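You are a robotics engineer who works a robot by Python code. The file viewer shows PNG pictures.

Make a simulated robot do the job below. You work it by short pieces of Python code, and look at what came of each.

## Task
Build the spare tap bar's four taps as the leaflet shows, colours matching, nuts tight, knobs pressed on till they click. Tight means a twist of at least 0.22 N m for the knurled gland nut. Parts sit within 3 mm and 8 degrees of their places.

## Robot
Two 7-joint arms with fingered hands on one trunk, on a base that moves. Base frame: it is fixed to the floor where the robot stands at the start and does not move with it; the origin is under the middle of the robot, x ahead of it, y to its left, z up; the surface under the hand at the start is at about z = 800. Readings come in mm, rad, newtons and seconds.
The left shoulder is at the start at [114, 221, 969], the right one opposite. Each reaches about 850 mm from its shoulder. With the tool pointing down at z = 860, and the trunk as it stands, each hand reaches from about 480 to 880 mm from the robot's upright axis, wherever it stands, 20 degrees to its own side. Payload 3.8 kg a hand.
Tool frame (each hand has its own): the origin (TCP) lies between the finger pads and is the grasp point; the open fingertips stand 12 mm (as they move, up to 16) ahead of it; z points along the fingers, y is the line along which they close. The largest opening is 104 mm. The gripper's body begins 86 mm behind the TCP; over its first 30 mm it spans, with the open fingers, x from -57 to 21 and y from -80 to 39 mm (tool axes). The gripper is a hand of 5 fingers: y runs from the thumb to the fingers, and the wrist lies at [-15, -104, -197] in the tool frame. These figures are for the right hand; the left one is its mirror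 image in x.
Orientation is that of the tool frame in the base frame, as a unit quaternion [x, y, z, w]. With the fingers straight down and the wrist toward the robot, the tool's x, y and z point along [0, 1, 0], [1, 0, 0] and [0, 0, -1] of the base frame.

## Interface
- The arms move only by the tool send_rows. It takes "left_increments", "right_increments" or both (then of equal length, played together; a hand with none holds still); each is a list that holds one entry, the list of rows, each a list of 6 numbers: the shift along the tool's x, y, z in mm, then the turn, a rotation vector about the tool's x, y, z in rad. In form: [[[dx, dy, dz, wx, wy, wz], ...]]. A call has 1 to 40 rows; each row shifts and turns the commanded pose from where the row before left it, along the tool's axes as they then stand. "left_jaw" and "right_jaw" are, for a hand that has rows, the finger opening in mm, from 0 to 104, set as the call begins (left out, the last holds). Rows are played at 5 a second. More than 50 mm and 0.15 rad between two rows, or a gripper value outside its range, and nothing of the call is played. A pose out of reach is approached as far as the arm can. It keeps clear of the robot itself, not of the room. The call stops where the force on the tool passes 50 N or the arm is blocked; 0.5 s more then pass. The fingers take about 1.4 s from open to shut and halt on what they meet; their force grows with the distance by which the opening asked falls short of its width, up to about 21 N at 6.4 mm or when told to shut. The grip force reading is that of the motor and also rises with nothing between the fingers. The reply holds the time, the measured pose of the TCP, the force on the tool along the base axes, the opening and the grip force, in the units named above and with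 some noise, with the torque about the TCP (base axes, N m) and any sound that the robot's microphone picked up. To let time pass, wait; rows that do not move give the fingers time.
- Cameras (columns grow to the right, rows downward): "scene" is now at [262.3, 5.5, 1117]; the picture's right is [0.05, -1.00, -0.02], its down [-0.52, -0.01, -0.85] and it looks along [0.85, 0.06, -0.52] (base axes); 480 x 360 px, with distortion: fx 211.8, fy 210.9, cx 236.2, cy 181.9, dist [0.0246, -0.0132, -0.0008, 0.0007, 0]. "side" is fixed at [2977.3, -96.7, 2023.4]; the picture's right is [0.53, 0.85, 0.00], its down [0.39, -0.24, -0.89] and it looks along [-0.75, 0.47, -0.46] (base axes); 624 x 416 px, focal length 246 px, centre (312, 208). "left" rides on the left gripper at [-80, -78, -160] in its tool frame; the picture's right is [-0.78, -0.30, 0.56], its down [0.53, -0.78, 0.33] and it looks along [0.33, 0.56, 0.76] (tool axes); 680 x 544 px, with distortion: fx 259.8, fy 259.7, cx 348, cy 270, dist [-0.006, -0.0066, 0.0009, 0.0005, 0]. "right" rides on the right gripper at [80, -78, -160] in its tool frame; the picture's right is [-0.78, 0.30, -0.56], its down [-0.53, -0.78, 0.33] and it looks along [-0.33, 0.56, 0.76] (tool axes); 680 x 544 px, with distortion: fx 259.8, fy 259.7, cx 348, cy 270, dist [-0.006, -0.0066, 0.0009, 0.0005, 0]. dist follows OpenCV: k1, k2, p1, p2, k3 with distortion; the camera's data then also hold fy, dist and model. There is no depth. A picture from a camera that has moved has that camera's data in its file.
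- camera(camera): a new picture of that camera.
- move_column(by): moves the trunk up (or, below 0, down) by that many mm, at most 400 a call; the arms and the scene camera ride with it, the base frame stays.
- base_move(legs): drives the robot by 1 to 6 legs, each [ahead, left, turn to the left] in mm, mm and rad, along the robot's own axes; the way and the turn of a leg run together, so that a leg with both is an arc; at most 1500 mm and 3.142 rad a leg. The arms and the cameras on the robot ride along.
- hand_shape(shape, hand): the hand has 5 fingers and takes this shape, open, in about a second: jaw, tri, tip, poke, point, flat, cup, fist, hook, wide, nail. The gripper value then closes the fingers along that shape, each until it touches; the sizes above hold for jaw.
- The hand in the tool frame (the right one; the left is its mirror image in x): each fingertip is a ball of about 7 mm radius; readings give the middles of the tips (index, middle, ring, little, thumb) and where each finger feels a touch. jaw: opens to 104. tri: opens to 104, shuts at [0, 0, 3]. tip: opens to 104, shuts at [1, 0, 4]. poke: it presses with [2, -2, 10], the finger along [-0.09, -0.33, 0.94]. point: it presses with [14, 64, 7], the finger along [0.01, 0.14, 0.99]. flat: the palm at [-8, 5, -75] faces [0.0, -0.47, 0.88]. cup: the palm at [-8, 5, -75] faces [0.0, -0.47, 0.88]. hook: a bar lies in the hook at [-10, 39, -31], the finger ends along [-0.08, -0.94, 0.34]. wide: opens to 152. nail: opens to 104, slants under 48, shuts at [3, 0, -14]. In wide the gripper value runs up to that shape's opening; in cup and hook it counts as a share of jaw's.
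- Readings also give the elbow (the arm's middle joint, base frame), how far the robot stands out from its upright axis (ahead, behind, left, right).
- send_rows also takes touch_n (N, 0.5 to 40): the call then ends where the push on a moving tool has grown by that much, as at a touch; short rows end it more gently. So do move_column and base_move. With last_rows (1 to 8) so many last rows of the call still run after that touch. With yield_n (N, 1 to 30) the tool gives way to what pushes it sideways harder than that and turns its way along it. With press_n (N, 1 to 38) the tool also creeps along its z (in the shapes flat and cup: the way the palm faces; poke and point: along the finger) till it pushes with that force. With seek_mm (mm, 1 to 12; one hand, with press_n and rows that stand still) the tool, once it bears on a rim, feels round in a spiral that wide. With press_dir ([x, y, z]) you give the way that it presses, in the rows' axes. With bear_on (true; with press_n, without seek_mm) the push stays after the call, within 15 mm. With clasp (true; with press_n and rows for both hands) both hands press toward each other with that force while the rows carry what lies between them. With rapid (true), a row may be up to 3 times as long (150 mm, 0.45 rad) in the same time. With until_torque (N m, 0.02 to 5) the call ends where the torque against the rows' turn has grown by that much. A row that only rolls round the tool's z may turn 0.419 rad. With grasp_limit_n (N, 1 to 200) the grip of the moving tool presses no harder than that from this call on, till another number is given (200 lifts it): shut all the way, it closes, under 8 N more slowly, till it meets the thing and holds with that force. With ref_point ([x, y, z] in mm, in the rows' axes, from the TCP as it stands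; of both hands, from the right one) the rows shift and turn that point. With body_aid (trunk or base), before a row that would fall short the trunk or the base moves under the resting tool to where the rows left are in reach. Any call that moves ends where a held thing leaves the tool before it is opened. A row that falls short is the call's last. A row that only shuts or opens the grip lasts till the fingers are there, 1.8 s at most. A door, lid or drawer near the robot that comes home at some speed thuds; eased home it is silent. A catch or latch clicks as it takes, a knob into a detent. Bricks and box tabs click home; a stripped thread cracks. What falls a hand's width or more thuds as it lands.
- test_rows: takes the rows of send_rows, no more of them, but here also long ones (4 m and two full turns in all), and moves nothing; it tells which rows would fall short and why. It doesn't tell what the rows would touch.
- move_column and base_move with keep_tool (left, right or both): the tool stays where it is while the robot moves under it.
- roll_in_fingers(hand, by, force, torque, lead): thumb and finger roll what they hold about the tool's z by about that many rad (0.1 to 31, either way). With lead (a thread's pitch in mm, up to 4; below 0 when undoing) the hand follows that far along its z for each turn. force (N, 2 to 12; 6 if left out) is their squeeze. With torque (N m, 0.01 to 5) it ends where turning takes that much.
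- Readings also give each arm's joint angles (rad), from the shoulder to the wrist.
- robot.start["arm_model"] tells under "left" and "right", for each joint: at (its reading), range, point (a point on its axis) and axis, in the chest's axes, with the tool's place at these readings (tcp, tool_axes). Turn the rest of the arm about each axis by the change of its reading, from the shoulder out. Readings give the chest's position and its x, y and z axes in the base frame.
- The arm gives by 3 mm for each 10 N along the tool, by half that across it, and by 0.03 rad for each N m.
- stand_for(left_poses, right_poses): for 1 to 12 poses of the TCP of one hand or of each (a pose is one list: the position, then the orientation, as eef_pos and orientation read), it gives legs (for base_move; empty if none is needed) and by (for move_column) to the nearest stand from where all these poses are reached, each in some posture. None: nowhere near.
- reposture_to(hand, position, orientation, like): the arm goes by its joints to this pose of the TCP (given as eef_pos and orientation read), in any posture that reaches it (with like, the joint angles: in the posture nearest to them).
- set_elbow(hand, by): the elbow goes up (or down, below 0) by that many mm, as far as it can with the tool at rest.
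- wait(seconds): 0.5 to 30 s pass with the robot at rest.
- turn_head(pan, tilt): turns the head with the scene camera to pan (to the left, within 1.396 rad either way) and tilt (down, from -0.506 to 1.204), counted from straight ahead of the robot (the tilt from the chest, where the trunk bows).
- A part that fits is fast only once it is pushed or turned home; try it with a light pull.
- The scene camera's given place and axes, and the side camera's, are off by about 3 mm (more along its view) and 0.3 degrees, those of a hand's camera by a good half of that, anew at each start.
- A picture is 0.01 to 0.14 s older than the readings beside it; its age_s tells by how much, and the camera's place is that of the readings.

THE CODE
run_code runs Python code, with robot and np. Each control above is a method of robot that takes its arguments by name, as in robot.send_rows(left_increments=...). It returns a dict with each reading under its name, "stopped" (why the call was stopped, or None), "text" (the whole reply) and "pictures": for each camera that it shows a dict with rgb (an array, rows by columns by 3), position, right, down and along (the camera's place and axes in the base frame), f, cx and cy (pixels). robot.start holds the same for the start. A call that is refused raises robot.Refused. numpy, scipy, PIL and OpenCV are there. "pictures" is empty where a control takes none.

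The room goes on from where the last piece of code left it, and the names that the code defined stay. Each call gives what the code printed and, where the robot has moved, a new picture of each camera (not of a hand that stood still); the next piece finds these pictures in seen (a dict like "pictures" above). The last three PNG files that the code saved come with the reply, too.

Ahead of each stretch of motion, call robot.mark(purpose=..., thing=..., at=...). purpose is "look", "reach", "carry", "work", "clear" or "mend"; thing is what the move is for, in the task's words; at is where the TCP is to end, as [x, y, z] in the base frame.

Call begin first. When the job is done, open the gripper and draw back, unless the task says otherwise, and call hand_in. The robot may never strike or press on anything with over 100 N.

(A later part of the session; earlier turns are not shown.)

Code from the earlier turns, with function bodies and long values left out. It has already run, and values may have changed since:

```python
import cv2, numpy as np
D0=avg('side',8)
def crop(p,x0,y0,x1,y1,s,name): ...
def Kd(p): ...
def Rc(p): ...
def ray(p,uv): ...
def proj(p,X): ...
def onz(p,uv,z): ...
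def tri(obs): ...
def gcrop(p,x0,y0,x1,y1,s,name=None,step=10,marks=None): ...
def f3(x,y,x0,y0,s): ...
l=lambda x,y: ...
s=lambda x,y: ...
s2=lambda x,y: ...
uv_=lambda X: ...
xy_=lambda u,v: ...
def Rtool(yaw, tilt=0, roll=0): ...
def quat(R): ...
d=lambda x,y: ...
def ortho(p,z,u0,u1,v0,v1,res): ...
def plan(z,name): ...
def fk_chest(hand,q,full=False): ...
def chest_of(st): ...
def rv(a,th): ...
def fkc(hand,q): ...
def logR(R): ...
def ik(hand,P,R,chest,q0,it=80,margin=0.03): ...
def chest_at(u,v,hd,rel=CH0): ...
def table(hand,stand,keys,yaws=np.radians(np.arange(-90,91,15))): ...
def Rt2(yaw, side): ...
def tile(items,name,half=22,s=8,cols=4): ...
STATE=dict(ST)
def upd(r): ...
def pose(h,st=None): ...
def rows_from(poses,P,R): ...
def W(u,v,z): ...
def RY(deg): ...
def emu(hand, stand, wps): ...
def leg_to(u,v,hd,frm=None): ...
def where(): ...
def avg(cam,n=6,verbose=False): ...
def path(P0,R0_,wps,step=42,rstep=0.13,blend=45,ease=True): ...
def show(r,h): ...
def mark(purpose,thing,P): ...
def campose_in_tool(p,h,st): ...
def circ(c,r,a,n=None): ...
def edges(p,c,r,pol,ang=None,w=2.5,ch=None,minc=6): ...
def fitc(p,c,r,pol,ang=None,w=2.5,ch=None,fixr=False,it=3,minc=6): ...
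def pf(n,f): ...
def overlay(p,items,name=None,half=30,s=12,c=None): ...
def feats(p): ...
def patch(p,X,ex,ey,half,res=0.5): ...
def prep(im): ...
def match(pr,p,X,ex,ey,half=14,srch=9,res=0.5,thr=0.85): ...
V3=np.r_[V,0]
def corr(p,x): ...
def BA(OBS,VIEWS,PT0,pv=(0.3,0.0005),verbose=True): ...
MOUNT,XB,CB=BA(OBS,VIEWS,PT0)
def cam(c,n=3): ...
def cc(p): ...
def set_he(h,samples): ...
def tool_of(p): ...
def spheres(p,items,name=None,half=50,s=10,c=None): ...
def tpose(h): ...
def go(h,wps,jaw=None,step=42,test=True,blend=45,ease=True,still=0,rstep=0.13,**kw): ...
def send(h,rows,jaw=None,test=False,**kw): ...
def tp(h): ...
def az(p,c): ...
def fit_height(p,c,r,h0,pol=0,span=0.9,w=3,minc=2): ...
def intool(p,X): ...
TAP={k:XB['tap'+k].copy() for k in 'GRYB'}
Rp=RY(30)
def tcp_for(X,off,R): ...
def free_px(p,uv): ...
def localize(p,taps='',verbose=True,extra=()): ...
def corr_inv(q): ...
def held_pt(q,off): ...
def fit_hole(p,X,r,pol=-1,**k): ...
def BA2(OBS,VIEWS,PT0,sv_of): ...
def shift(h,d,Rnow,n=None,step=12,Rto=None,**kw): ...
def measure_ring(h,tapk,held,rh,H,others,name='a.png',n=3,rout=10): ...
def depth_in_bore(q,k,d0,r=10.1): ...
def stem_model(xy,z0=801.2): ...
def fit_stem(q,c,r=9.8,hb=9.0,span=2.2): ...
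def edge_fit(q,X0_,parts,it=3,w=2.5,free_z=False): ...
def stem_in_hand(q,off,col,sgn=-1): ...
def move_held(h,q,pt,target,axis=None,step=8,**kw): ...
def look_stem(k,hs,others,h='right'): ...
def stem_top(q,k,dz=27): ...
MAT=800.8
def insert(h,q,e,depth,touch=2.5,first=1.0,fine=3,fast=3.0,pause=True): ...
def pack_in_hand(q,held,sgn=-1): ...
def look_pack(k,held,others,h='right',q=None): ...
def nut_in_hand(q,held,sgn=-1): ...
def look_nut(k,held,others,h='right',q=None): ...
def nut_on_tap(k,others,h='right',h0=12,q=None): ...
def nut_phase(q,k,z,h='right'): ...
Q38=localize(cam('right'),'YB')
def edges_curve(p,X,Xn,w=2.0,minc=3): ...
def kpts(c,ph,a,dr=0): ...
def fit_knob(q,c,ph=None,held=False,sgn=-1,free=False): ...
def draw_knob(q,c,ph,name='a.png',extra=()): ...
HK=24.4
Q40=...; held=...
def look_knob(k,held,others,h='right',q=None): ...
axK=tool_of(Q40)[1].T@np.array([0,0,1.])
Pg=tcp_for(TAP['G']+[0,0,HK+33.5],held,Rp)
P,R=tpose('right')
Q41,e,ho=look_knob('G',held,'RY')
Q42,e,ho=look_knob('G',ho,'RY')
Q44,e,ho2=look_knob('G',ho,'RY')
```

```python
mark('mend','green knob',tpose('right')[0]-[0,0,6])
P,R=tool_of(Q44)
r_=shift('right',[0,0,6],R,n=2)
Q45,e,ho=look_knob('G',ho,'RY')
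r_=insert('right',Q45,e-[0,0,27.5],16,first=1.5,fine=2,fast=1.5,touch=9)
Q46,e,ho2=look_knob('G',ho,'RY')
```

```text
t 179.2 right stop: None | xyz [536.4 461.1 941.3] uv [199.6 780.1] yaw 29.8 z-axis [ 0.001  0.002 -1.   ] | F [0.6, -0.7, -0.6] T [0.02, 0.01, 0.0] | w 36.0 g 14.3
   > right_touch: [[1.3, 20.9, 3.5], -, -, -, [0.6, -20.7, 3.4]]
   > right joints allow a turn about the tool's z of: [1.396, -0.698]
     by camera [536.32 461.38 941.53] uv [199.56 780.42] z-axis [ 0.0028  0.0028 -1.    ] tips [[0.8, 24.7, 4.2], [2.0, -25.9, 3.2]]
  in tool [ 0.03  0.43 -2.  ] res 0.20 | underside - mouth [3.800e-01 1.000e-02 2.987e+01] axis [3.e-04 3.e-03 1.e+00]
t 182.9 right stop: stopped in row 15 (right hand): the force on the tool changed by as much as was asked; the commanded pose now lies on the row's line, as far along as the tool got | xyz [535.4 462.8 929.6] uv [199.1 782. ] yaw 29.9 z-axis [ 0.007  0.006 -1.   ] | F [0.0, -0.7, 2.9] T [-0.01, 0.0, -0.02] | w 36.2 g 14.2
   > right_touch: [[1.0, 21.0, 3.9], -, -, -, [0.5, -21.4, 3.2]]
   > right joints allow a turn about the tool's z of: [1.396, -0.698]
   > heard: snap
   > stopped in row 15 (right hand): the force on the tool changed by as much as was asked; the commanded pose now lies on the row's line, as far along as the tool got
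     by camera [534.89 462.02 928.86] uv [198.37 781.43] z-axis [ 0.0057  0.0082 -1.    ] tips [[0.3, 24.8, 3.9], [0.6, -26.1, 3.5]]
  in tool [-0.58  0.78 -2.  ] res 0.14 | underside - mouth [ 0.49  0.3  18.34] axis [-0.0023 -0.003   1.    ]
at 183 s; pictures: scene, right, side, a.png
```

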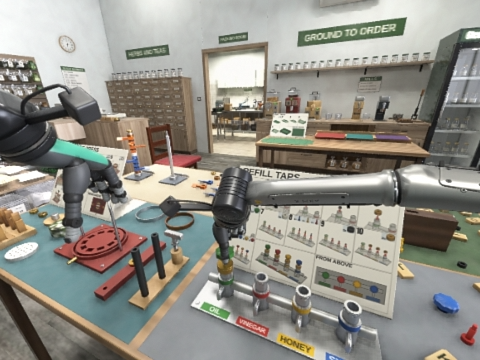

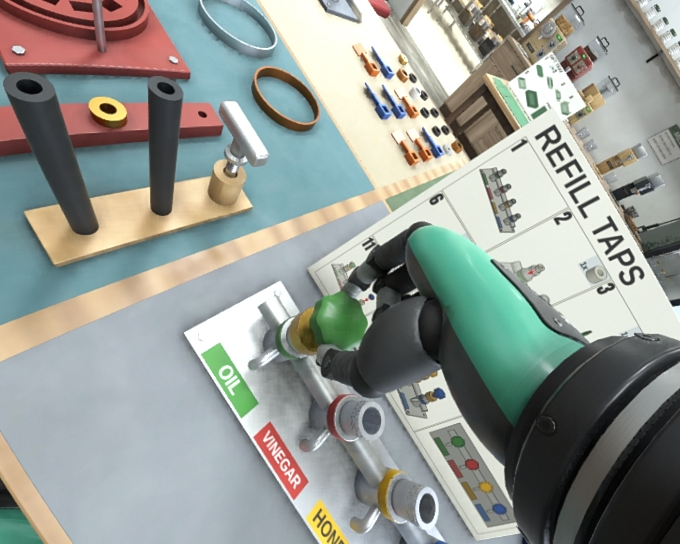

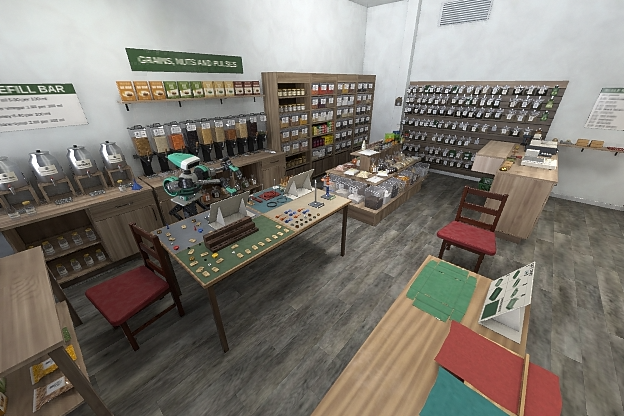

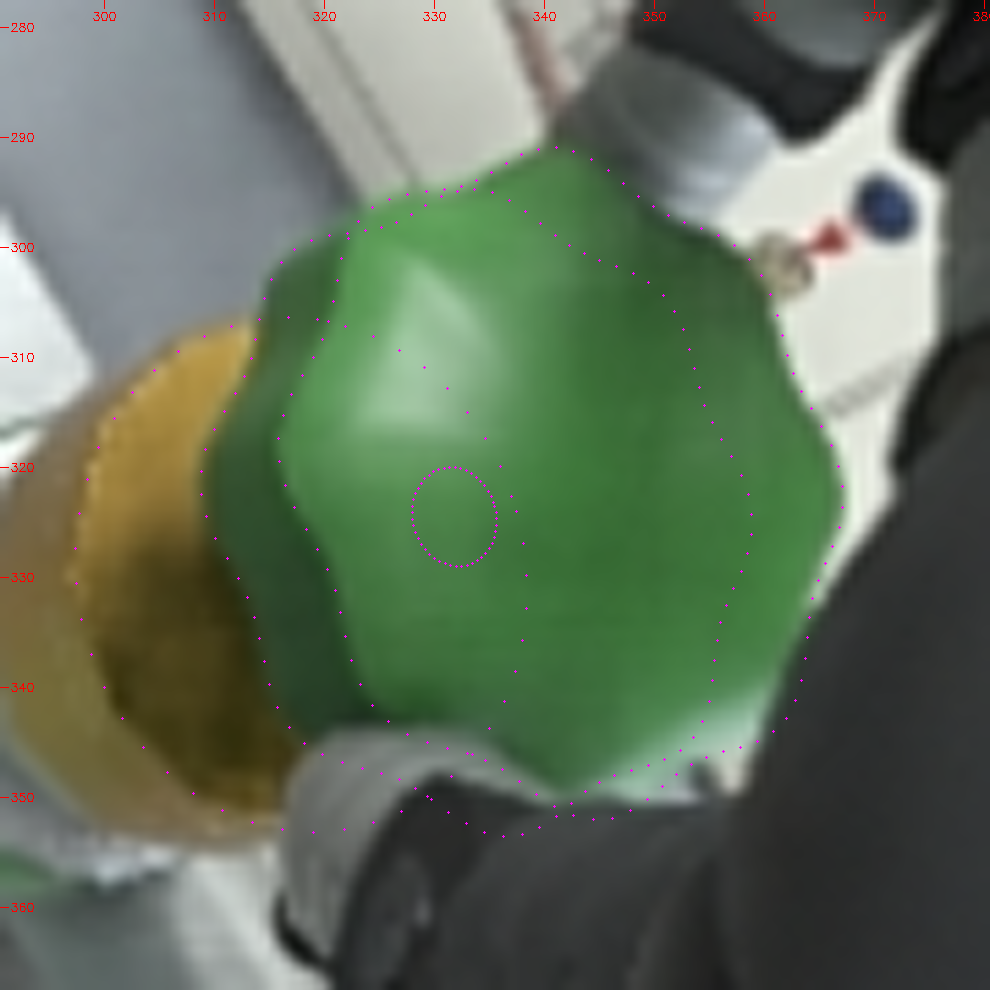

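```python
mark('work','green knob',tpose('right')[0])
r_=send('right',[[0,0,-0.5,0,0,0]]*7+[[0]*6]*3,touch_n=5)
Q47,e,ho2=look_knob('G',ho,'RY')
```

```text
t 185.1 right stop: None | xyz [536.1 462.  930.5] uv [199.5 781.1] yaw 29.8 z-axis [-0.002  0.001 -1.   ] | F [2.6, 1.5, -1.6] T [0.06, -0.05, 0.0] | w 35.4 g 13.6
   > left_mean force: [-0.01, -0.1, 0.09]
   > right_mean force: [2.56, 1.74, -1.27]
   > right_touch: [[0.6, 20.5, 3.9], -, -, -, [1.1, -20.0, 3.1]]
   > right joints allow a turn about the tool's z of: [1.396, -0.698]
     by camera [535.42 460.2  929.54] uv [198.36 779.54] z-axis [-1.6e-03  9.0e-04 -1.0e+00] tips [[0.4, 25.1, 5.1], [1.1, -26.8, 3.4]]
  in tool [-0.    0.81 -2.  ] res 0.14 | underside - mouth [ 0.03  0.08 18.97] axis [0.0046 0.0036 1.    ]
at 185 s; pictures: scene, side, a.png
```

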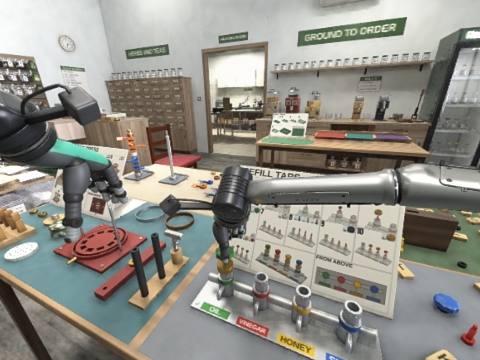

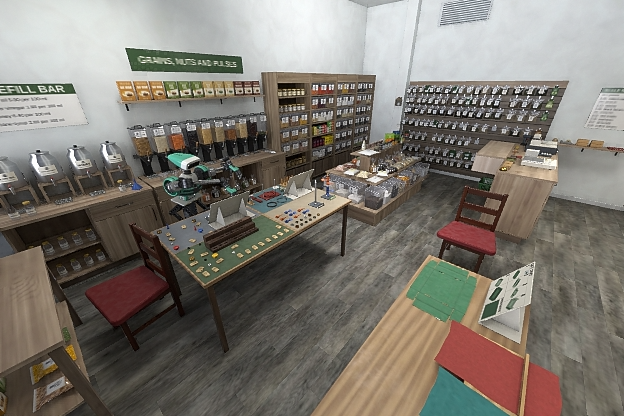

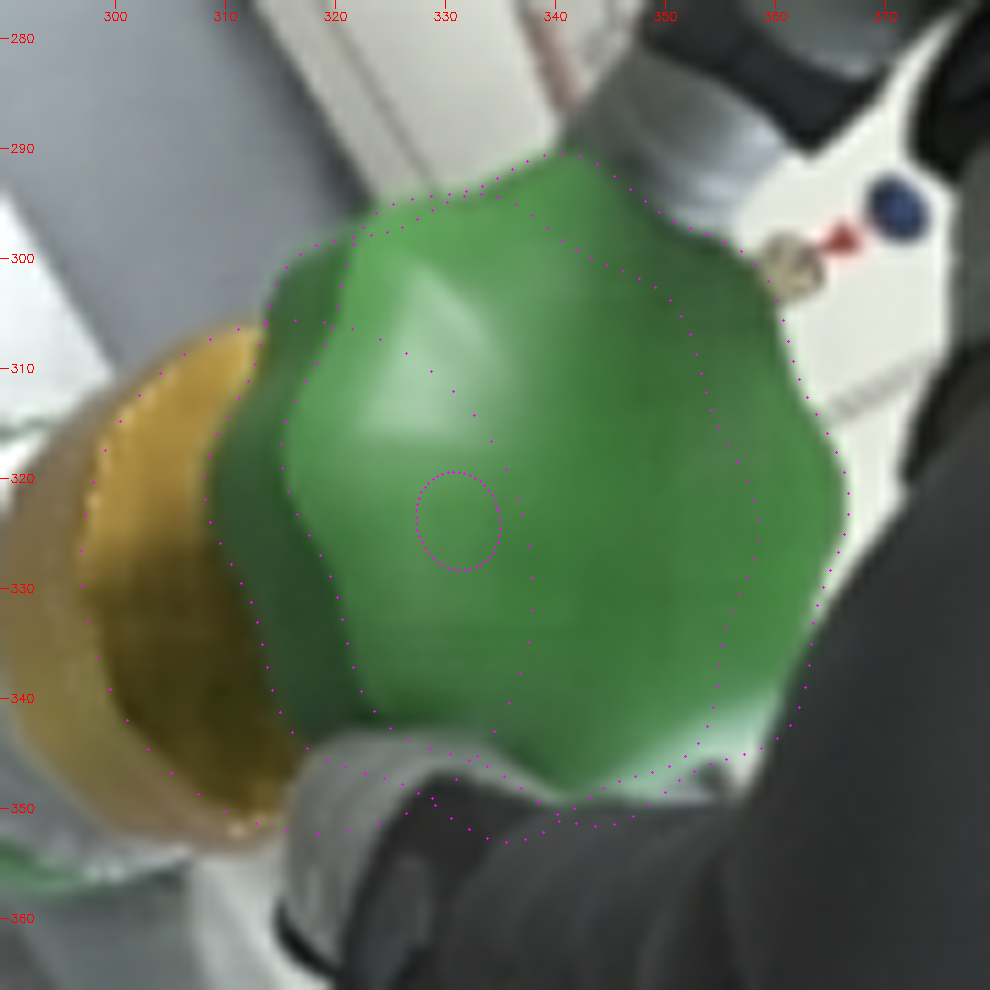

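```python
mark('clear','green knob',tpose('right')[0]+[0,0,45])
r_=send('right',[[0]*6],jaw=58)
Q48=localize(cam('right'),'RY',verbose=False)
def knob_on_tap(q,k,h='right',z0=43,name='a.png'):
    sgn=-1 if h=='right' else 1;best=None
    c,ph,res=fit_knob(q,TAP[k]+[0,0,z0],None,held=True,sgn=sgn)
    v=ray(q,proj(q,c));o=q['position'];t=((TAP[k][:2]-o[:2])@v[:2])/(v[:2]@v[:2]);X=o+t*v
    print('  knob',k,'underside above mouth %.2f'%(X[2]-HK-TAP[k][2]),'side offset %.2f'%np.linalg.norm(X[:2]-TAP[k][:2]),'res %.2f'%res)
    if name:draw_knob(q,X,ph,name)
knob_on_tap(Q48,'G')
for n,o in {'chair far post':[(CB['S0'],f3(870,135,180,100,5)),(D0,d(617,420))],
 'pole top':[(CB['S1'],(166,129)),(D0,f3(341,320,230,100,4))],
 'tower top':[(CB['S1'],(130,131)),(D0,f3(391,295,230,100,4))],
 'leaflet2 top':[(CB['L1'],(190,158)),(D0,f3(242,310,230,100,4))],
 'post':[(CB['S1'],(154,233)),(CB['L1'],(381,249))]}.items():
    X,e_=tri(o);print(n,np.round(X),np.round(uv_(X)),e_)
gcrop(CB['L1'],0,60,400,400,3,'b.png',20);gcrop(CB['S1'],0,100,240,300,5,'c.png',20);
```

```text
t 186.8 right stop: None | xyz [535.5 462.2 931.2] uv [199.  781.4] yaw 29.6 z-axis [-0.003  0.003 -1.   ] | F [-0.1, -0.5, -0.1] T [0.01, -0.01, -0.01] | w 58.2 g 0.1
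   > left_mean force: [-0.02, -0.02, -0.08]
   > right_mean force: [0.33, 0.31, -0.48]
   > right joints allow a turn about the tool's z of: [1.396, -0.698]
     by camera [535.43 460.55 932.81] uv [198.47 779.87] z-axis [-9.0e-04  3.6e-03 -1.0e+00] tips [[-0.1, 36.3, 4.8], [-0.2, -37.6, 3.1]]
  knob G underside above mouth 19.01 side offset 0.21 res 0.13
chair far post [ 886. -293.  925.] [321. -42.] [array([ 1.5, -0.7]), array([0.5, 0.2])]
pole top [ 904. 1233. 1099.] [ 770. 1417.] [array([-0.1, -0.2]), array([-0. ,  0.1])]
tower top [ 808. 1462. 1089.] [ 744. 1663.] [array([-1. , -1.7]), array([-0.1,  0.9])]
leaflet2 top [ 627. 1081. 1076.] [ 462. 1349.] [array([1.6, 0.5]), array([ 0. , -0.3])]
post [457. 626. 945.] [170. 961.] [array([-0.2,  0.1]), array([ 0.1, -0.3])]
at 187 s; pictures: scene, right, side, a.png, b.png, c.png
```

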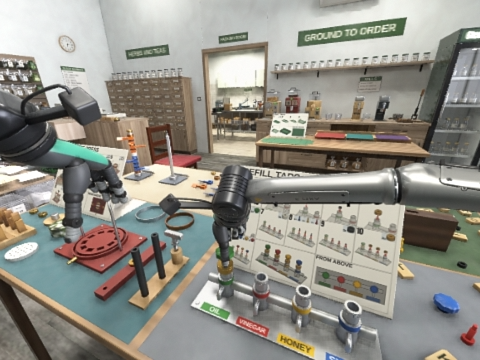

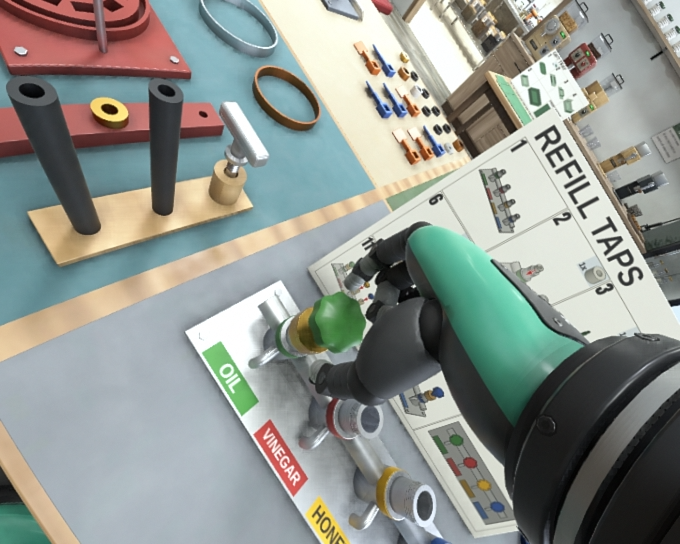

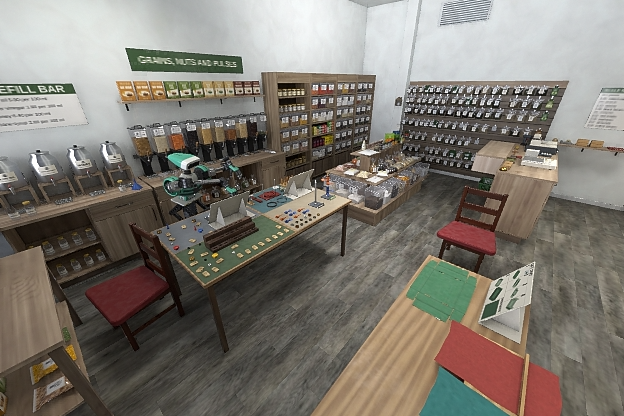

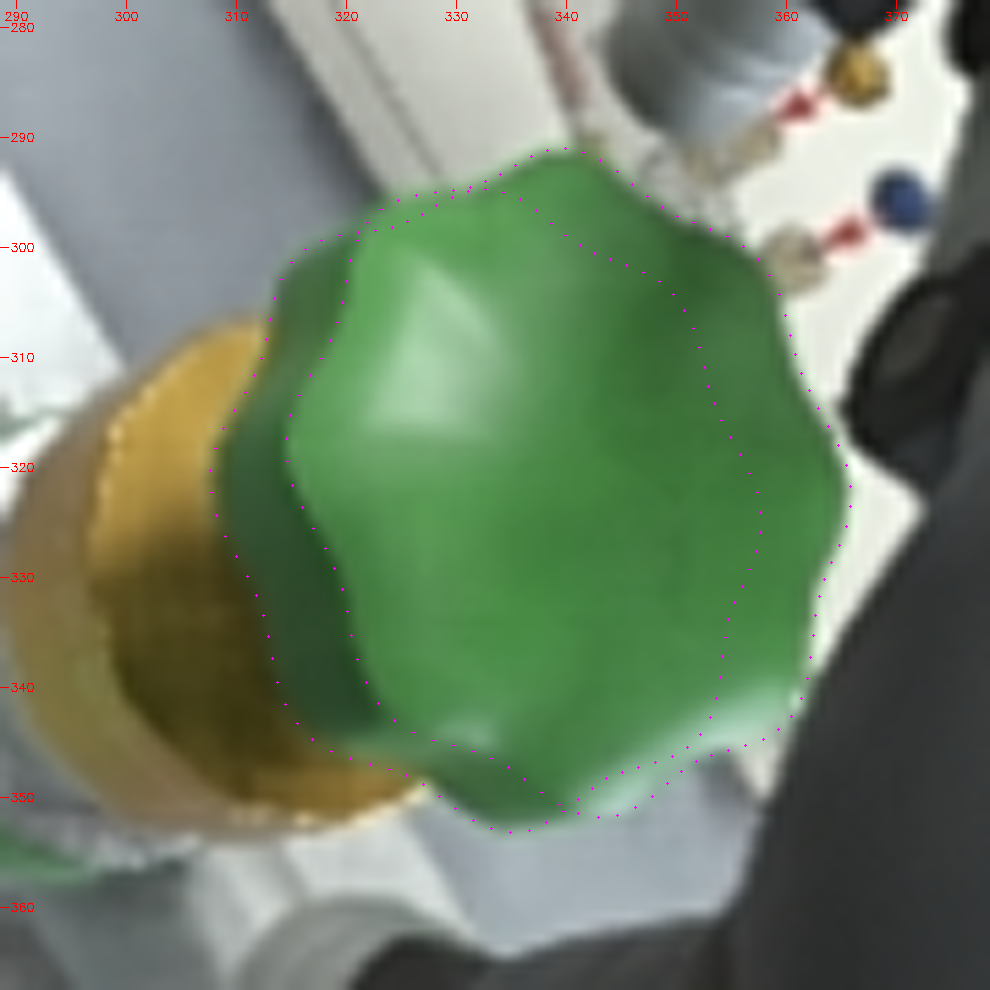

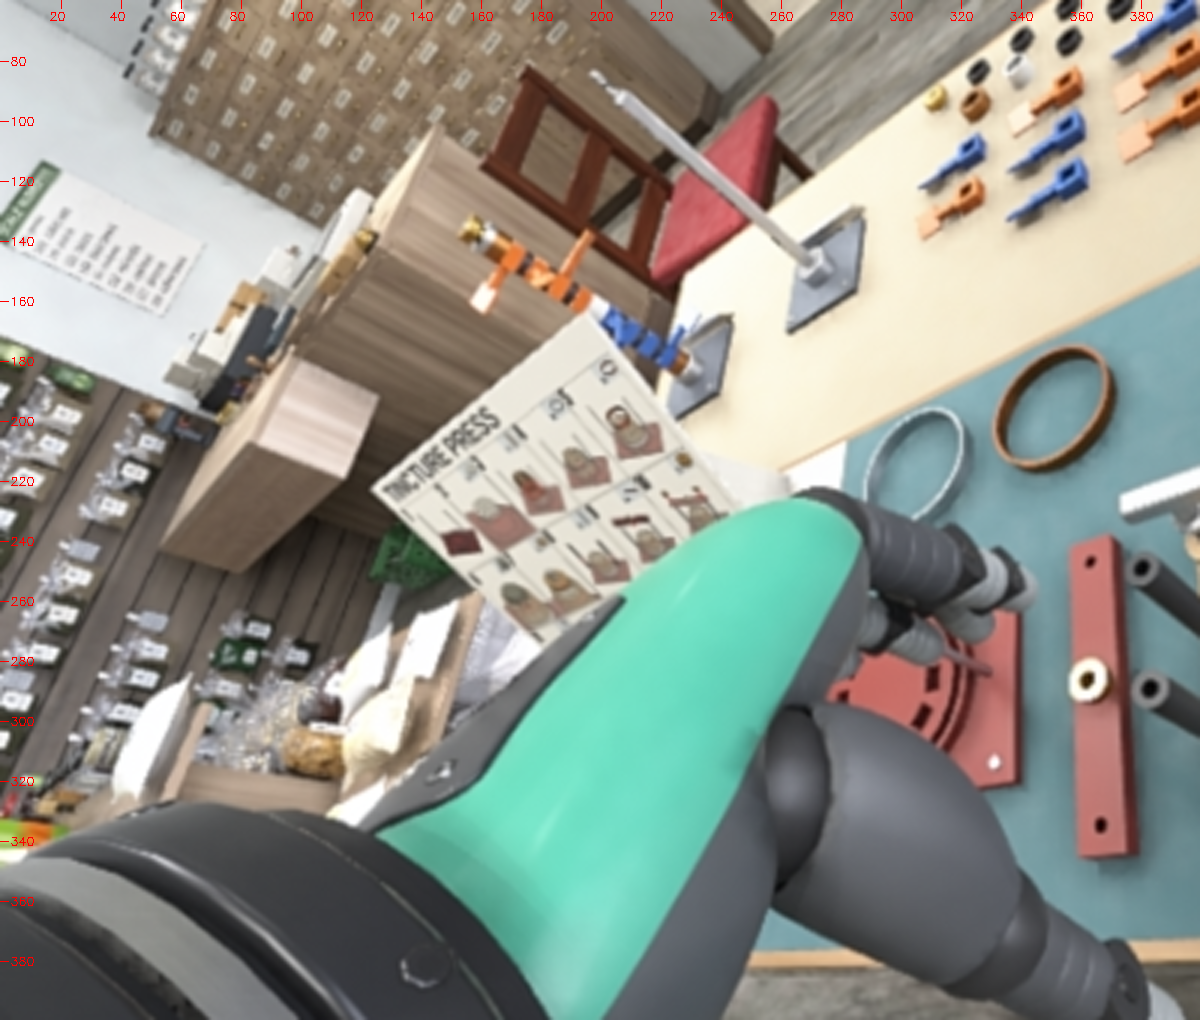

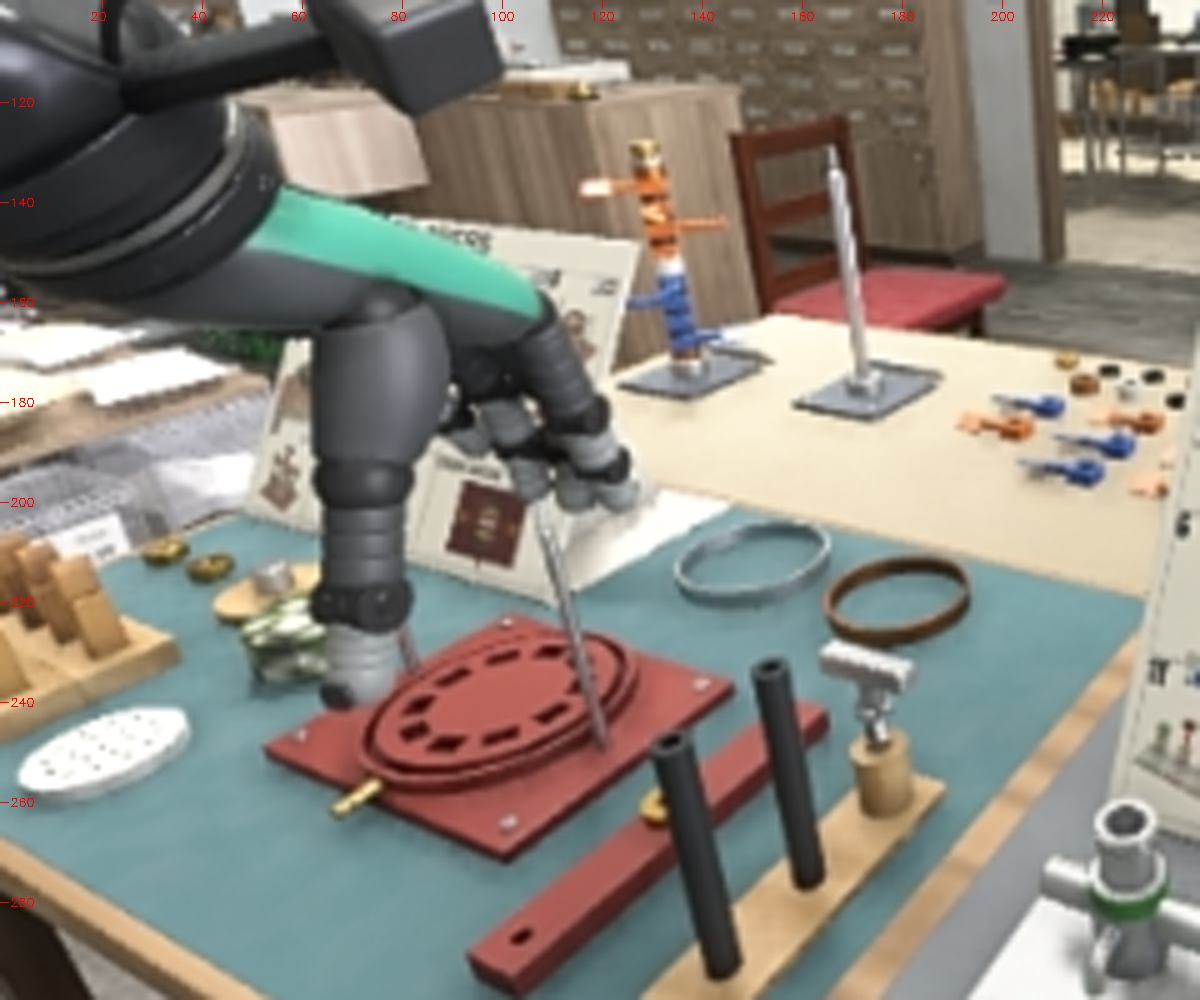

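```python
gcrop(CB['R0'],320,190,440,310,8,'a.png');gcrop(CB['S0'],325,115,385,175,16,'b.png');gcrop(Q38,450,80,570,200,8,'c.png');
```

```text
at 187 s; pictures: a.png, b.png, c.png
```

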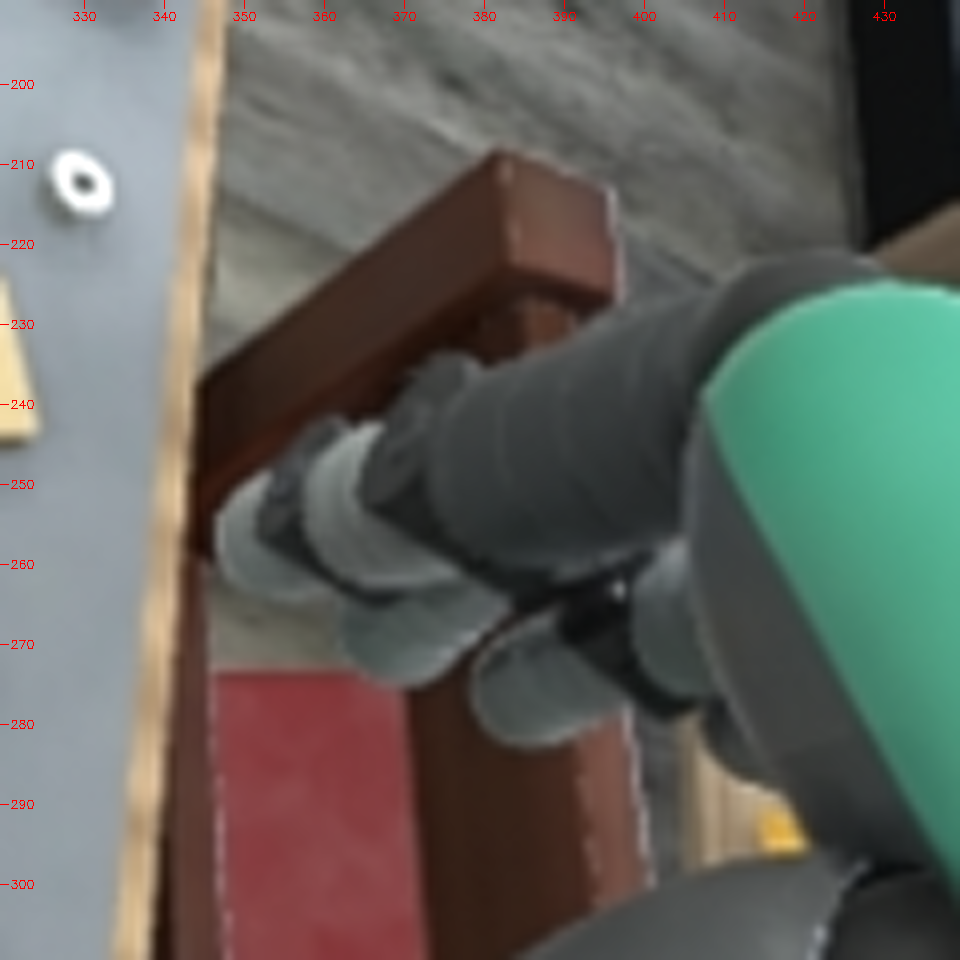

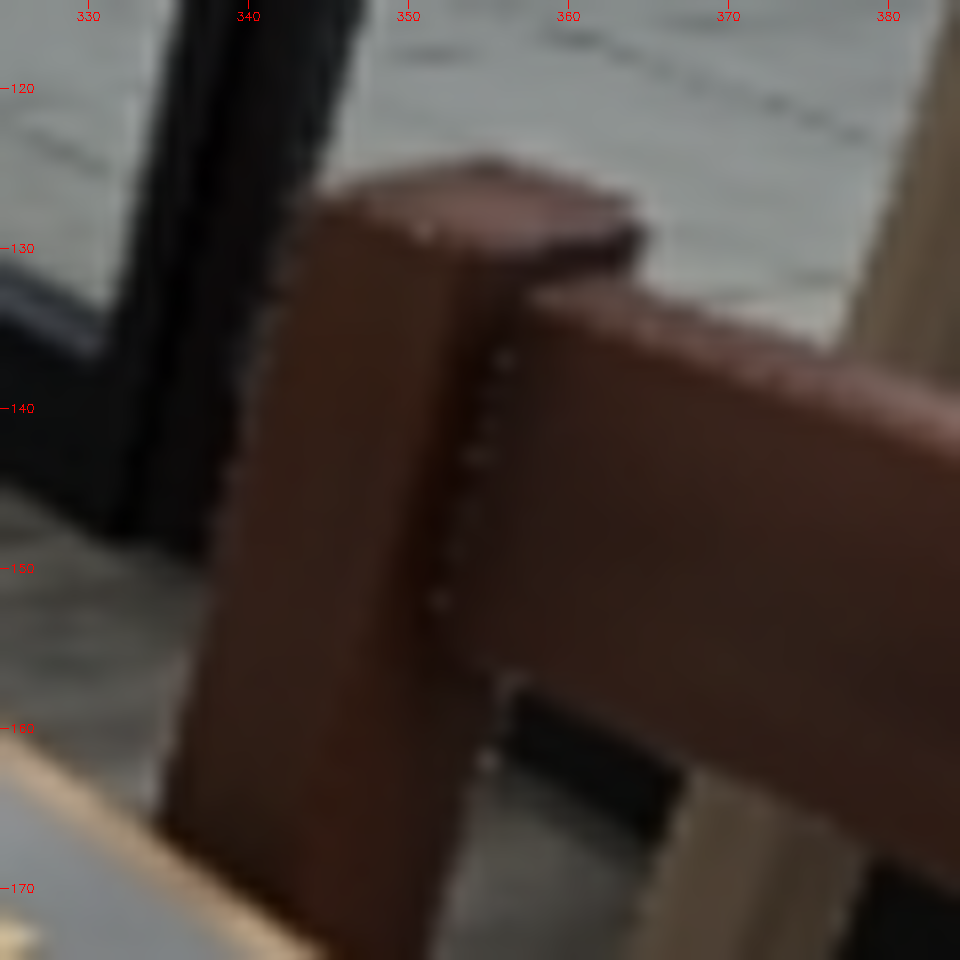

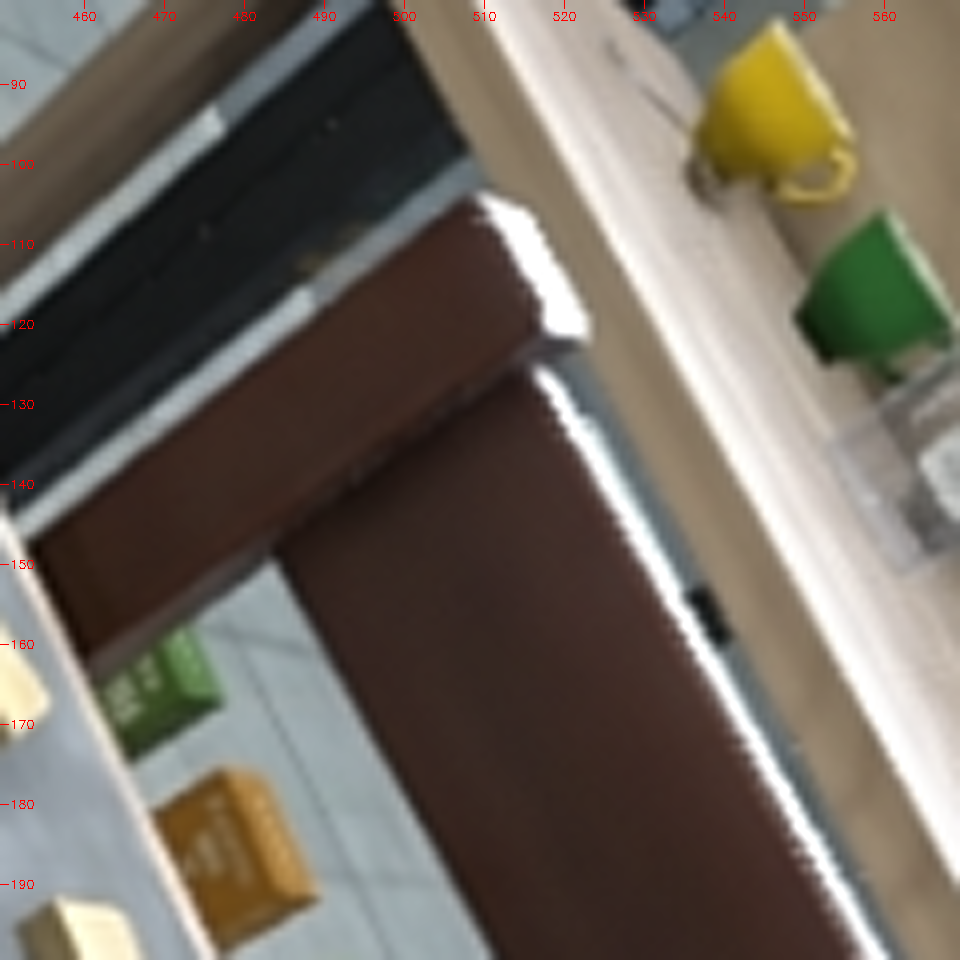

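```python
for n,o in {'far inner':[(CB['R0'],(382.5,208.5)),(CB['S0'],(344.5,126.5)),(Q38,(509.5,103.8))],'near inner':[(CB['R0'],(383.5,223)),(CB['S0'],(354,130.2)),(Q38,(517.3,121))]}.items():
    X,e_=tri(o);print(n,np.round(X),np.round(uv_(X)),e_)
P,R=tpose('right')
sb=np.r_[XB['seatB'][:2],MAT+14.3]
for y in (-45,-30,-15,0):
    wps=[(P+[0,0,45],RY(30)),(W(215,400,975),RY(8)),(sb+[0,40,120],RY(y)),(sb,RY(y))]
    t=robot.test_rows(right_increments=[rows_from(wps,P,R)])['text'];print(y,t[:330])
    q,e_,pp=ik('right',sb,RY(y),chest_of(STATE),[1.414,1.696,-1.281,1.845,-1.868,0.909,-2.602]);print(np.round(q,2),[(np.round(uv_(x)).tolist(),round(x[2])) for x in pp[3:]])
```

```text
far inner [ 900. -271.  920.] [341. -25.] [array([-0.1, -0.1]), array([ 0.2, -0.3]), array([-0.4,  0.5])]
near inner [ 866. -285.  918.] [304. -29.] [array([-0.2, -0.3]), array([0.3, 0.1]), array([ 0. , -0.1])]
-45 every row is in reach
right fingertips at the last pose, as now bent (base frame): [[929.0, -209.0, 813.0], [890.0, -198.0, 865.0], [879.0, -210.0, 873.0], [874.0, -221.0, 880.0], [865.0, -174.0, 814.0]]
[ 1.35  1.52 -1.35  1.37 -2.16  1.06 -1.93] [([-47.0, 79.0], 1079), ([60.0, 70.0], 1058), ([274.0, 114.0], 1012), ([297.0, 90.0], 968)]
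-30 every row is in reach
right fingertips at the last pose, as now bent (base frame): [[933.0, -200.0, 813.0], [891.0, -199.0, 865.0], [885.0, -214.0, 873.0], [882.0, -226.0, 880.0], [862.0, -183.0, 814.0]]
[ 1.34  1.58 -1.37  1.38 -2.03  0.88 -2.23] [([-60.0, 72.0], 1085), ([46.0, 58.0], 1063), ([260.0, 90.0], 1012), ([289.0, 73.0], 968)]
-15 every row is in reach
right fingertips at the last pose, as now bent (base frame): [[934.0, -191.0, 813.0], [894.0, -201.0, 865.0], [891.0, -217.0, 873.0], [891.0, -229.0, 880.0], [861.0, -193.0, 814.0]]
[ 1.34  1.61 -1.39  1.33 -1.8   0.74 -2.64] [([-67.0, 69.0], 1088), ([38.0, 47.0], 1065), ([254.0, 63.0], 1012), ([286.0, 55.0], 968)]
0 right hand would fall short: row 4 (row 4: joint 7 at its end (1 is at the shoulder); short by 95.0 mm and 0.017 rad; another posture of the arm reaches the last pose; with body_aid the robot looks for a place from which the rows are in reach)
right fingertips at the last pose, as now bent (base frame): [[932.0, -182.0, 813.0], 
[ 0.72  1.64 -0.83  1.33 -1.57  0.63 -2.97] [([-68.0, 68.0], 1100), ([35.0, 43.0], 1074), ([248.0, 52.0], 1011), ([282.0, 49.0], 967)]
at 187 s; pictures: scene, side
```

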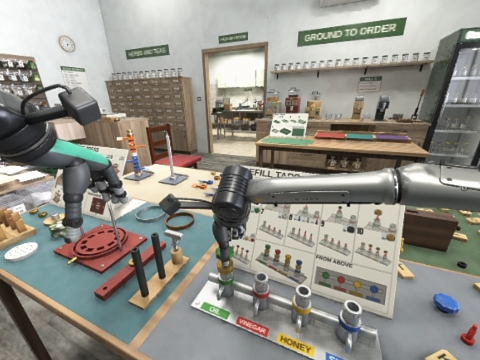

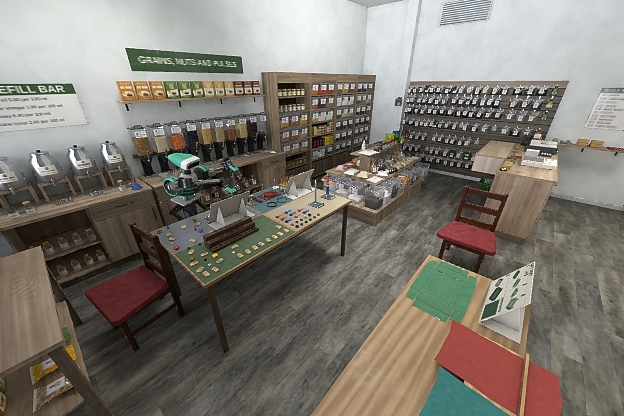

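```python
Rg=RY(-25);Pg=tcp_for(np.r_[XB['seatB'][:2],MAT+14.0],[0.2,1.5,0],Rg)
mark('reach','white seat washer',Pg)
P,R=tpose('right')
r_=go('right',[(P+[0,0,45],RY(30)),(W(215,400,975),RY(8)),(Pg+V3*25+[0,0,120],Rg),(Pg+V3*3+[0,0,32],Rg)],jaw=None)
Q49=localize(cam('right'),'');f=fitc(Q49,np.r_[XB['seatB'][:2],MAT+12],10,1,w=4);pf('seat',f);print(intool(Q49,f['c']))
overlay(Q49,[(f['c'],10),(f['c']-[0,0,12],10)],'a.png',half=40,s=12,c=(330,322));
```

```text
t 191.7 right stop: None | xyz [ 894.3 -189.3  848.6] uv [358.6  55. ] yaw -24.6 z-axis [ 0.001 -0.007 -1.   ] | F [0.0, 0.4, 0.3] T [0.03, 0.01, 0.02] | w 58.3 g 0.0
   > right joints allow a turn about the tool's z of: [1.745, -0.349]
     by camera [ 894.23 -190.03  849.83] uv [358.28  54.31] z-axis [ 3.0e-04 -7.6e-03 -1.0e+00] tips [[-0.1, 36.3, 4.8], [-0.2, -37.6, 3.1]]
  located with 2 points, med px 0.01 tool shift [-0.18  2.24 -1.1 ] z-axis [ 0.     -0.0023 -1.    ]
seat [ 895.55 -194.    812.8 ] r 10.06 res 0.07 n 72
[-5.8446874   2.36152711 35.94131857]
at 192 s; pictures: scene, right, side, a.png
```

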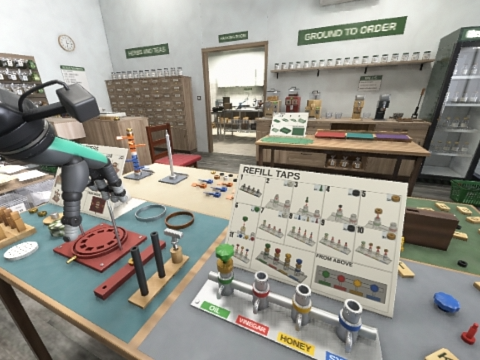

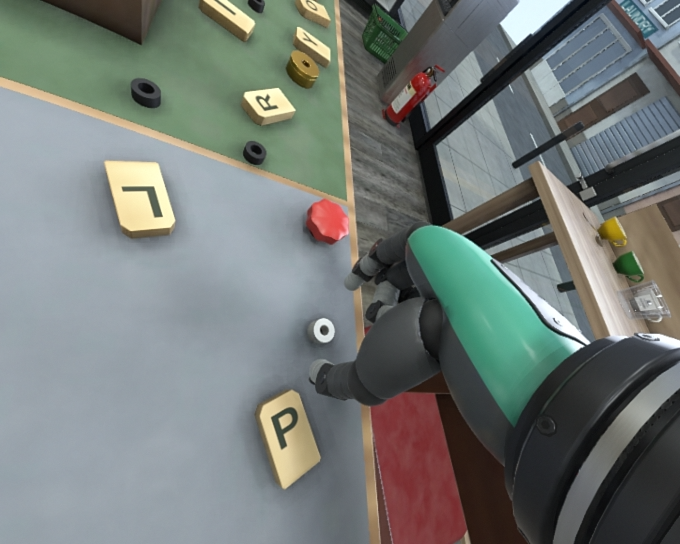

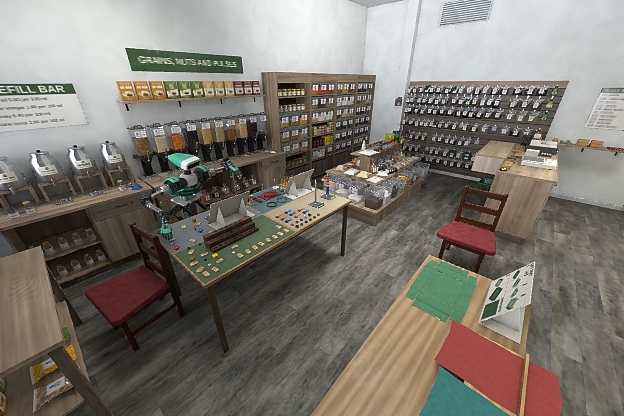

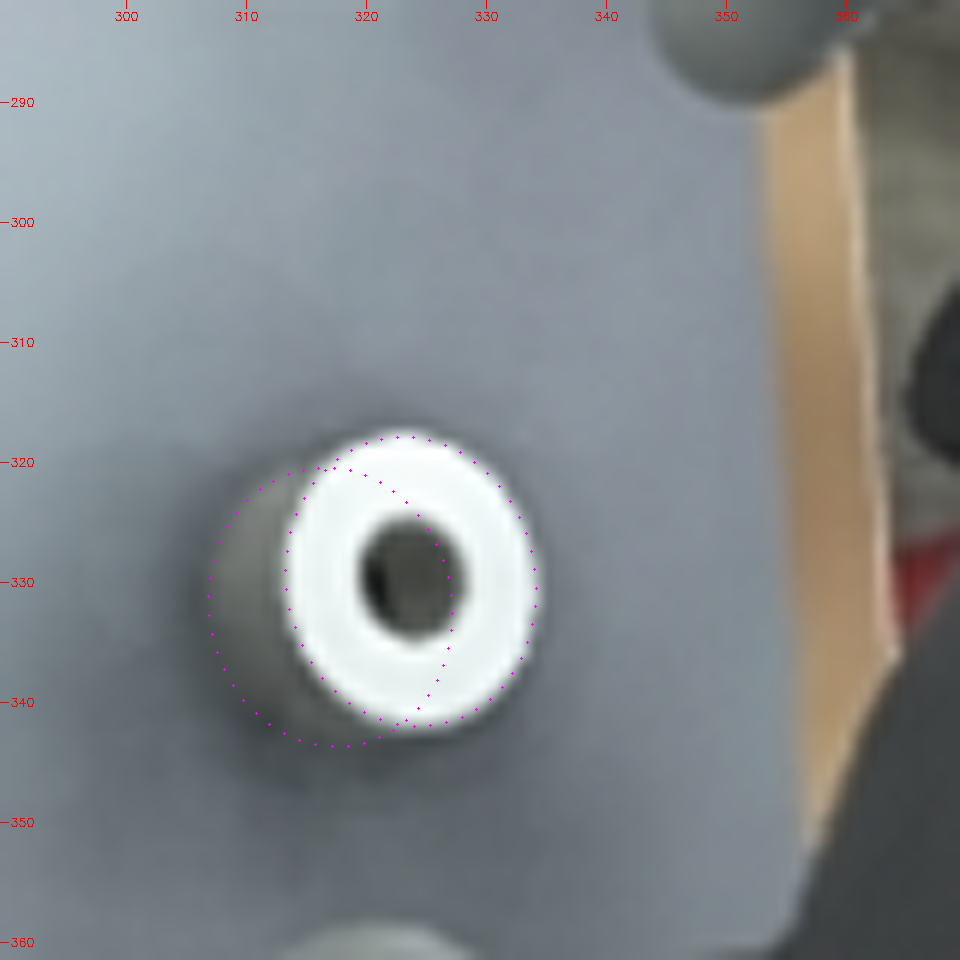

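```python
def loc_with(h,X,r,pol,n=3):
    p=cam(h,n);f=fitc(p,X,r,pol,w=4);return localize(p,'',extra=[(np.array(X),proj(p,f['c']),2)])
sb=f['c'].copy()
P,R=tool_of(Q49);tgt=tcp_for(np.r_[sb[:2],MAT+14.0],[0.2,1.5,0],R)
rows=rows_from(path(P,R,[(tgt+[0,0,16],R),(tgt,R)],step=6,blend=5,ease=False),P,R)
r_=send('right',rows,jaw=32,touch_n=4)
Q50=loc_with('right',sb,10,1);o=intool(Q50,sb);print(o)
if abs(o[0])<1.8 and abs(o[1]-1.5)<2 and 0<o[2]<3:
    r_=send('right',[[0]*6],jaw=0,grasp_limit_n=7)
    Q51=cam('right');Q51=corr(Q50,np.zeros(6))|{'rgb':Q51['rgb'],'rgbf':Q51['rgbf']}
    f=fitc(Q51,sb,4.2,-1,w=4);held=intool(Q51,f['c']);print(held)
    overlay(Q51,[(f['c'],10),(f['c']-[0,0,12],10)],'a.png',half=40,s=12,c=(330,322));
```

```text
t 193.5 right stop: None | xyz [ 894.  -195.9  815.5] uv [356.4  48.7] yaw -24.6 z-axis [ 0.002 -0.009 -1.   ] | F [0.8, -0.8, 1.0] T [-0.01, -0.01, 0.0] | w 32.9 g 0.1
   > right joints allow a turn about the tool's z of: [1.571, -0.349]
     by camera [ 894.55 -196.24  815.42] uv [356.83  48.26] z-axis [ 0.0027 -0.008  -1.    ] tips [[-0.4, 22.2, 4.8], [0.4, -23.9, 3.1]]
  located with 3 points, med px 0.01 tool shift [-0.37  1.16 -0.65] z-axis [ 0.0016 -0.0033 -1.    ]
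[1.27368716 1.20233926 1.97395988]
t 195.0 right stop: None | xyz [ 894.2 -195.6  815.7] uv [356.7  49. ] yaw -24.6 z-axis [ 0.002 -0.009 -1.   ] | F [-0.3, -0.2, -0.5] T [0.0, 0.02, -0.01] | w 17.2 g 6.5
   > left_mean force: [-0.08, 0.07, 0.27]
   > right_mean force: [-0.04, 0.06, 0.05]
   > right_touch: [[1.2, 9.8, 4.9], -, -, -, [0.2, -10.0, 4.1]]
   > right joints allow a turn about the tool's z of: [1.571, -0.349]
     by camera [ 894.77 -196.04  815.63] uv [357.1   48.39] z-axis [ 0.0029 -0.0079 -1.    ] tips [[0.9, 15.0, 4.4], [0.1, -16.1, 3.0]]
[1.41669802 0.35567156 1.97180628]
at 195 s; pictures: scene, right, side, a.png
```

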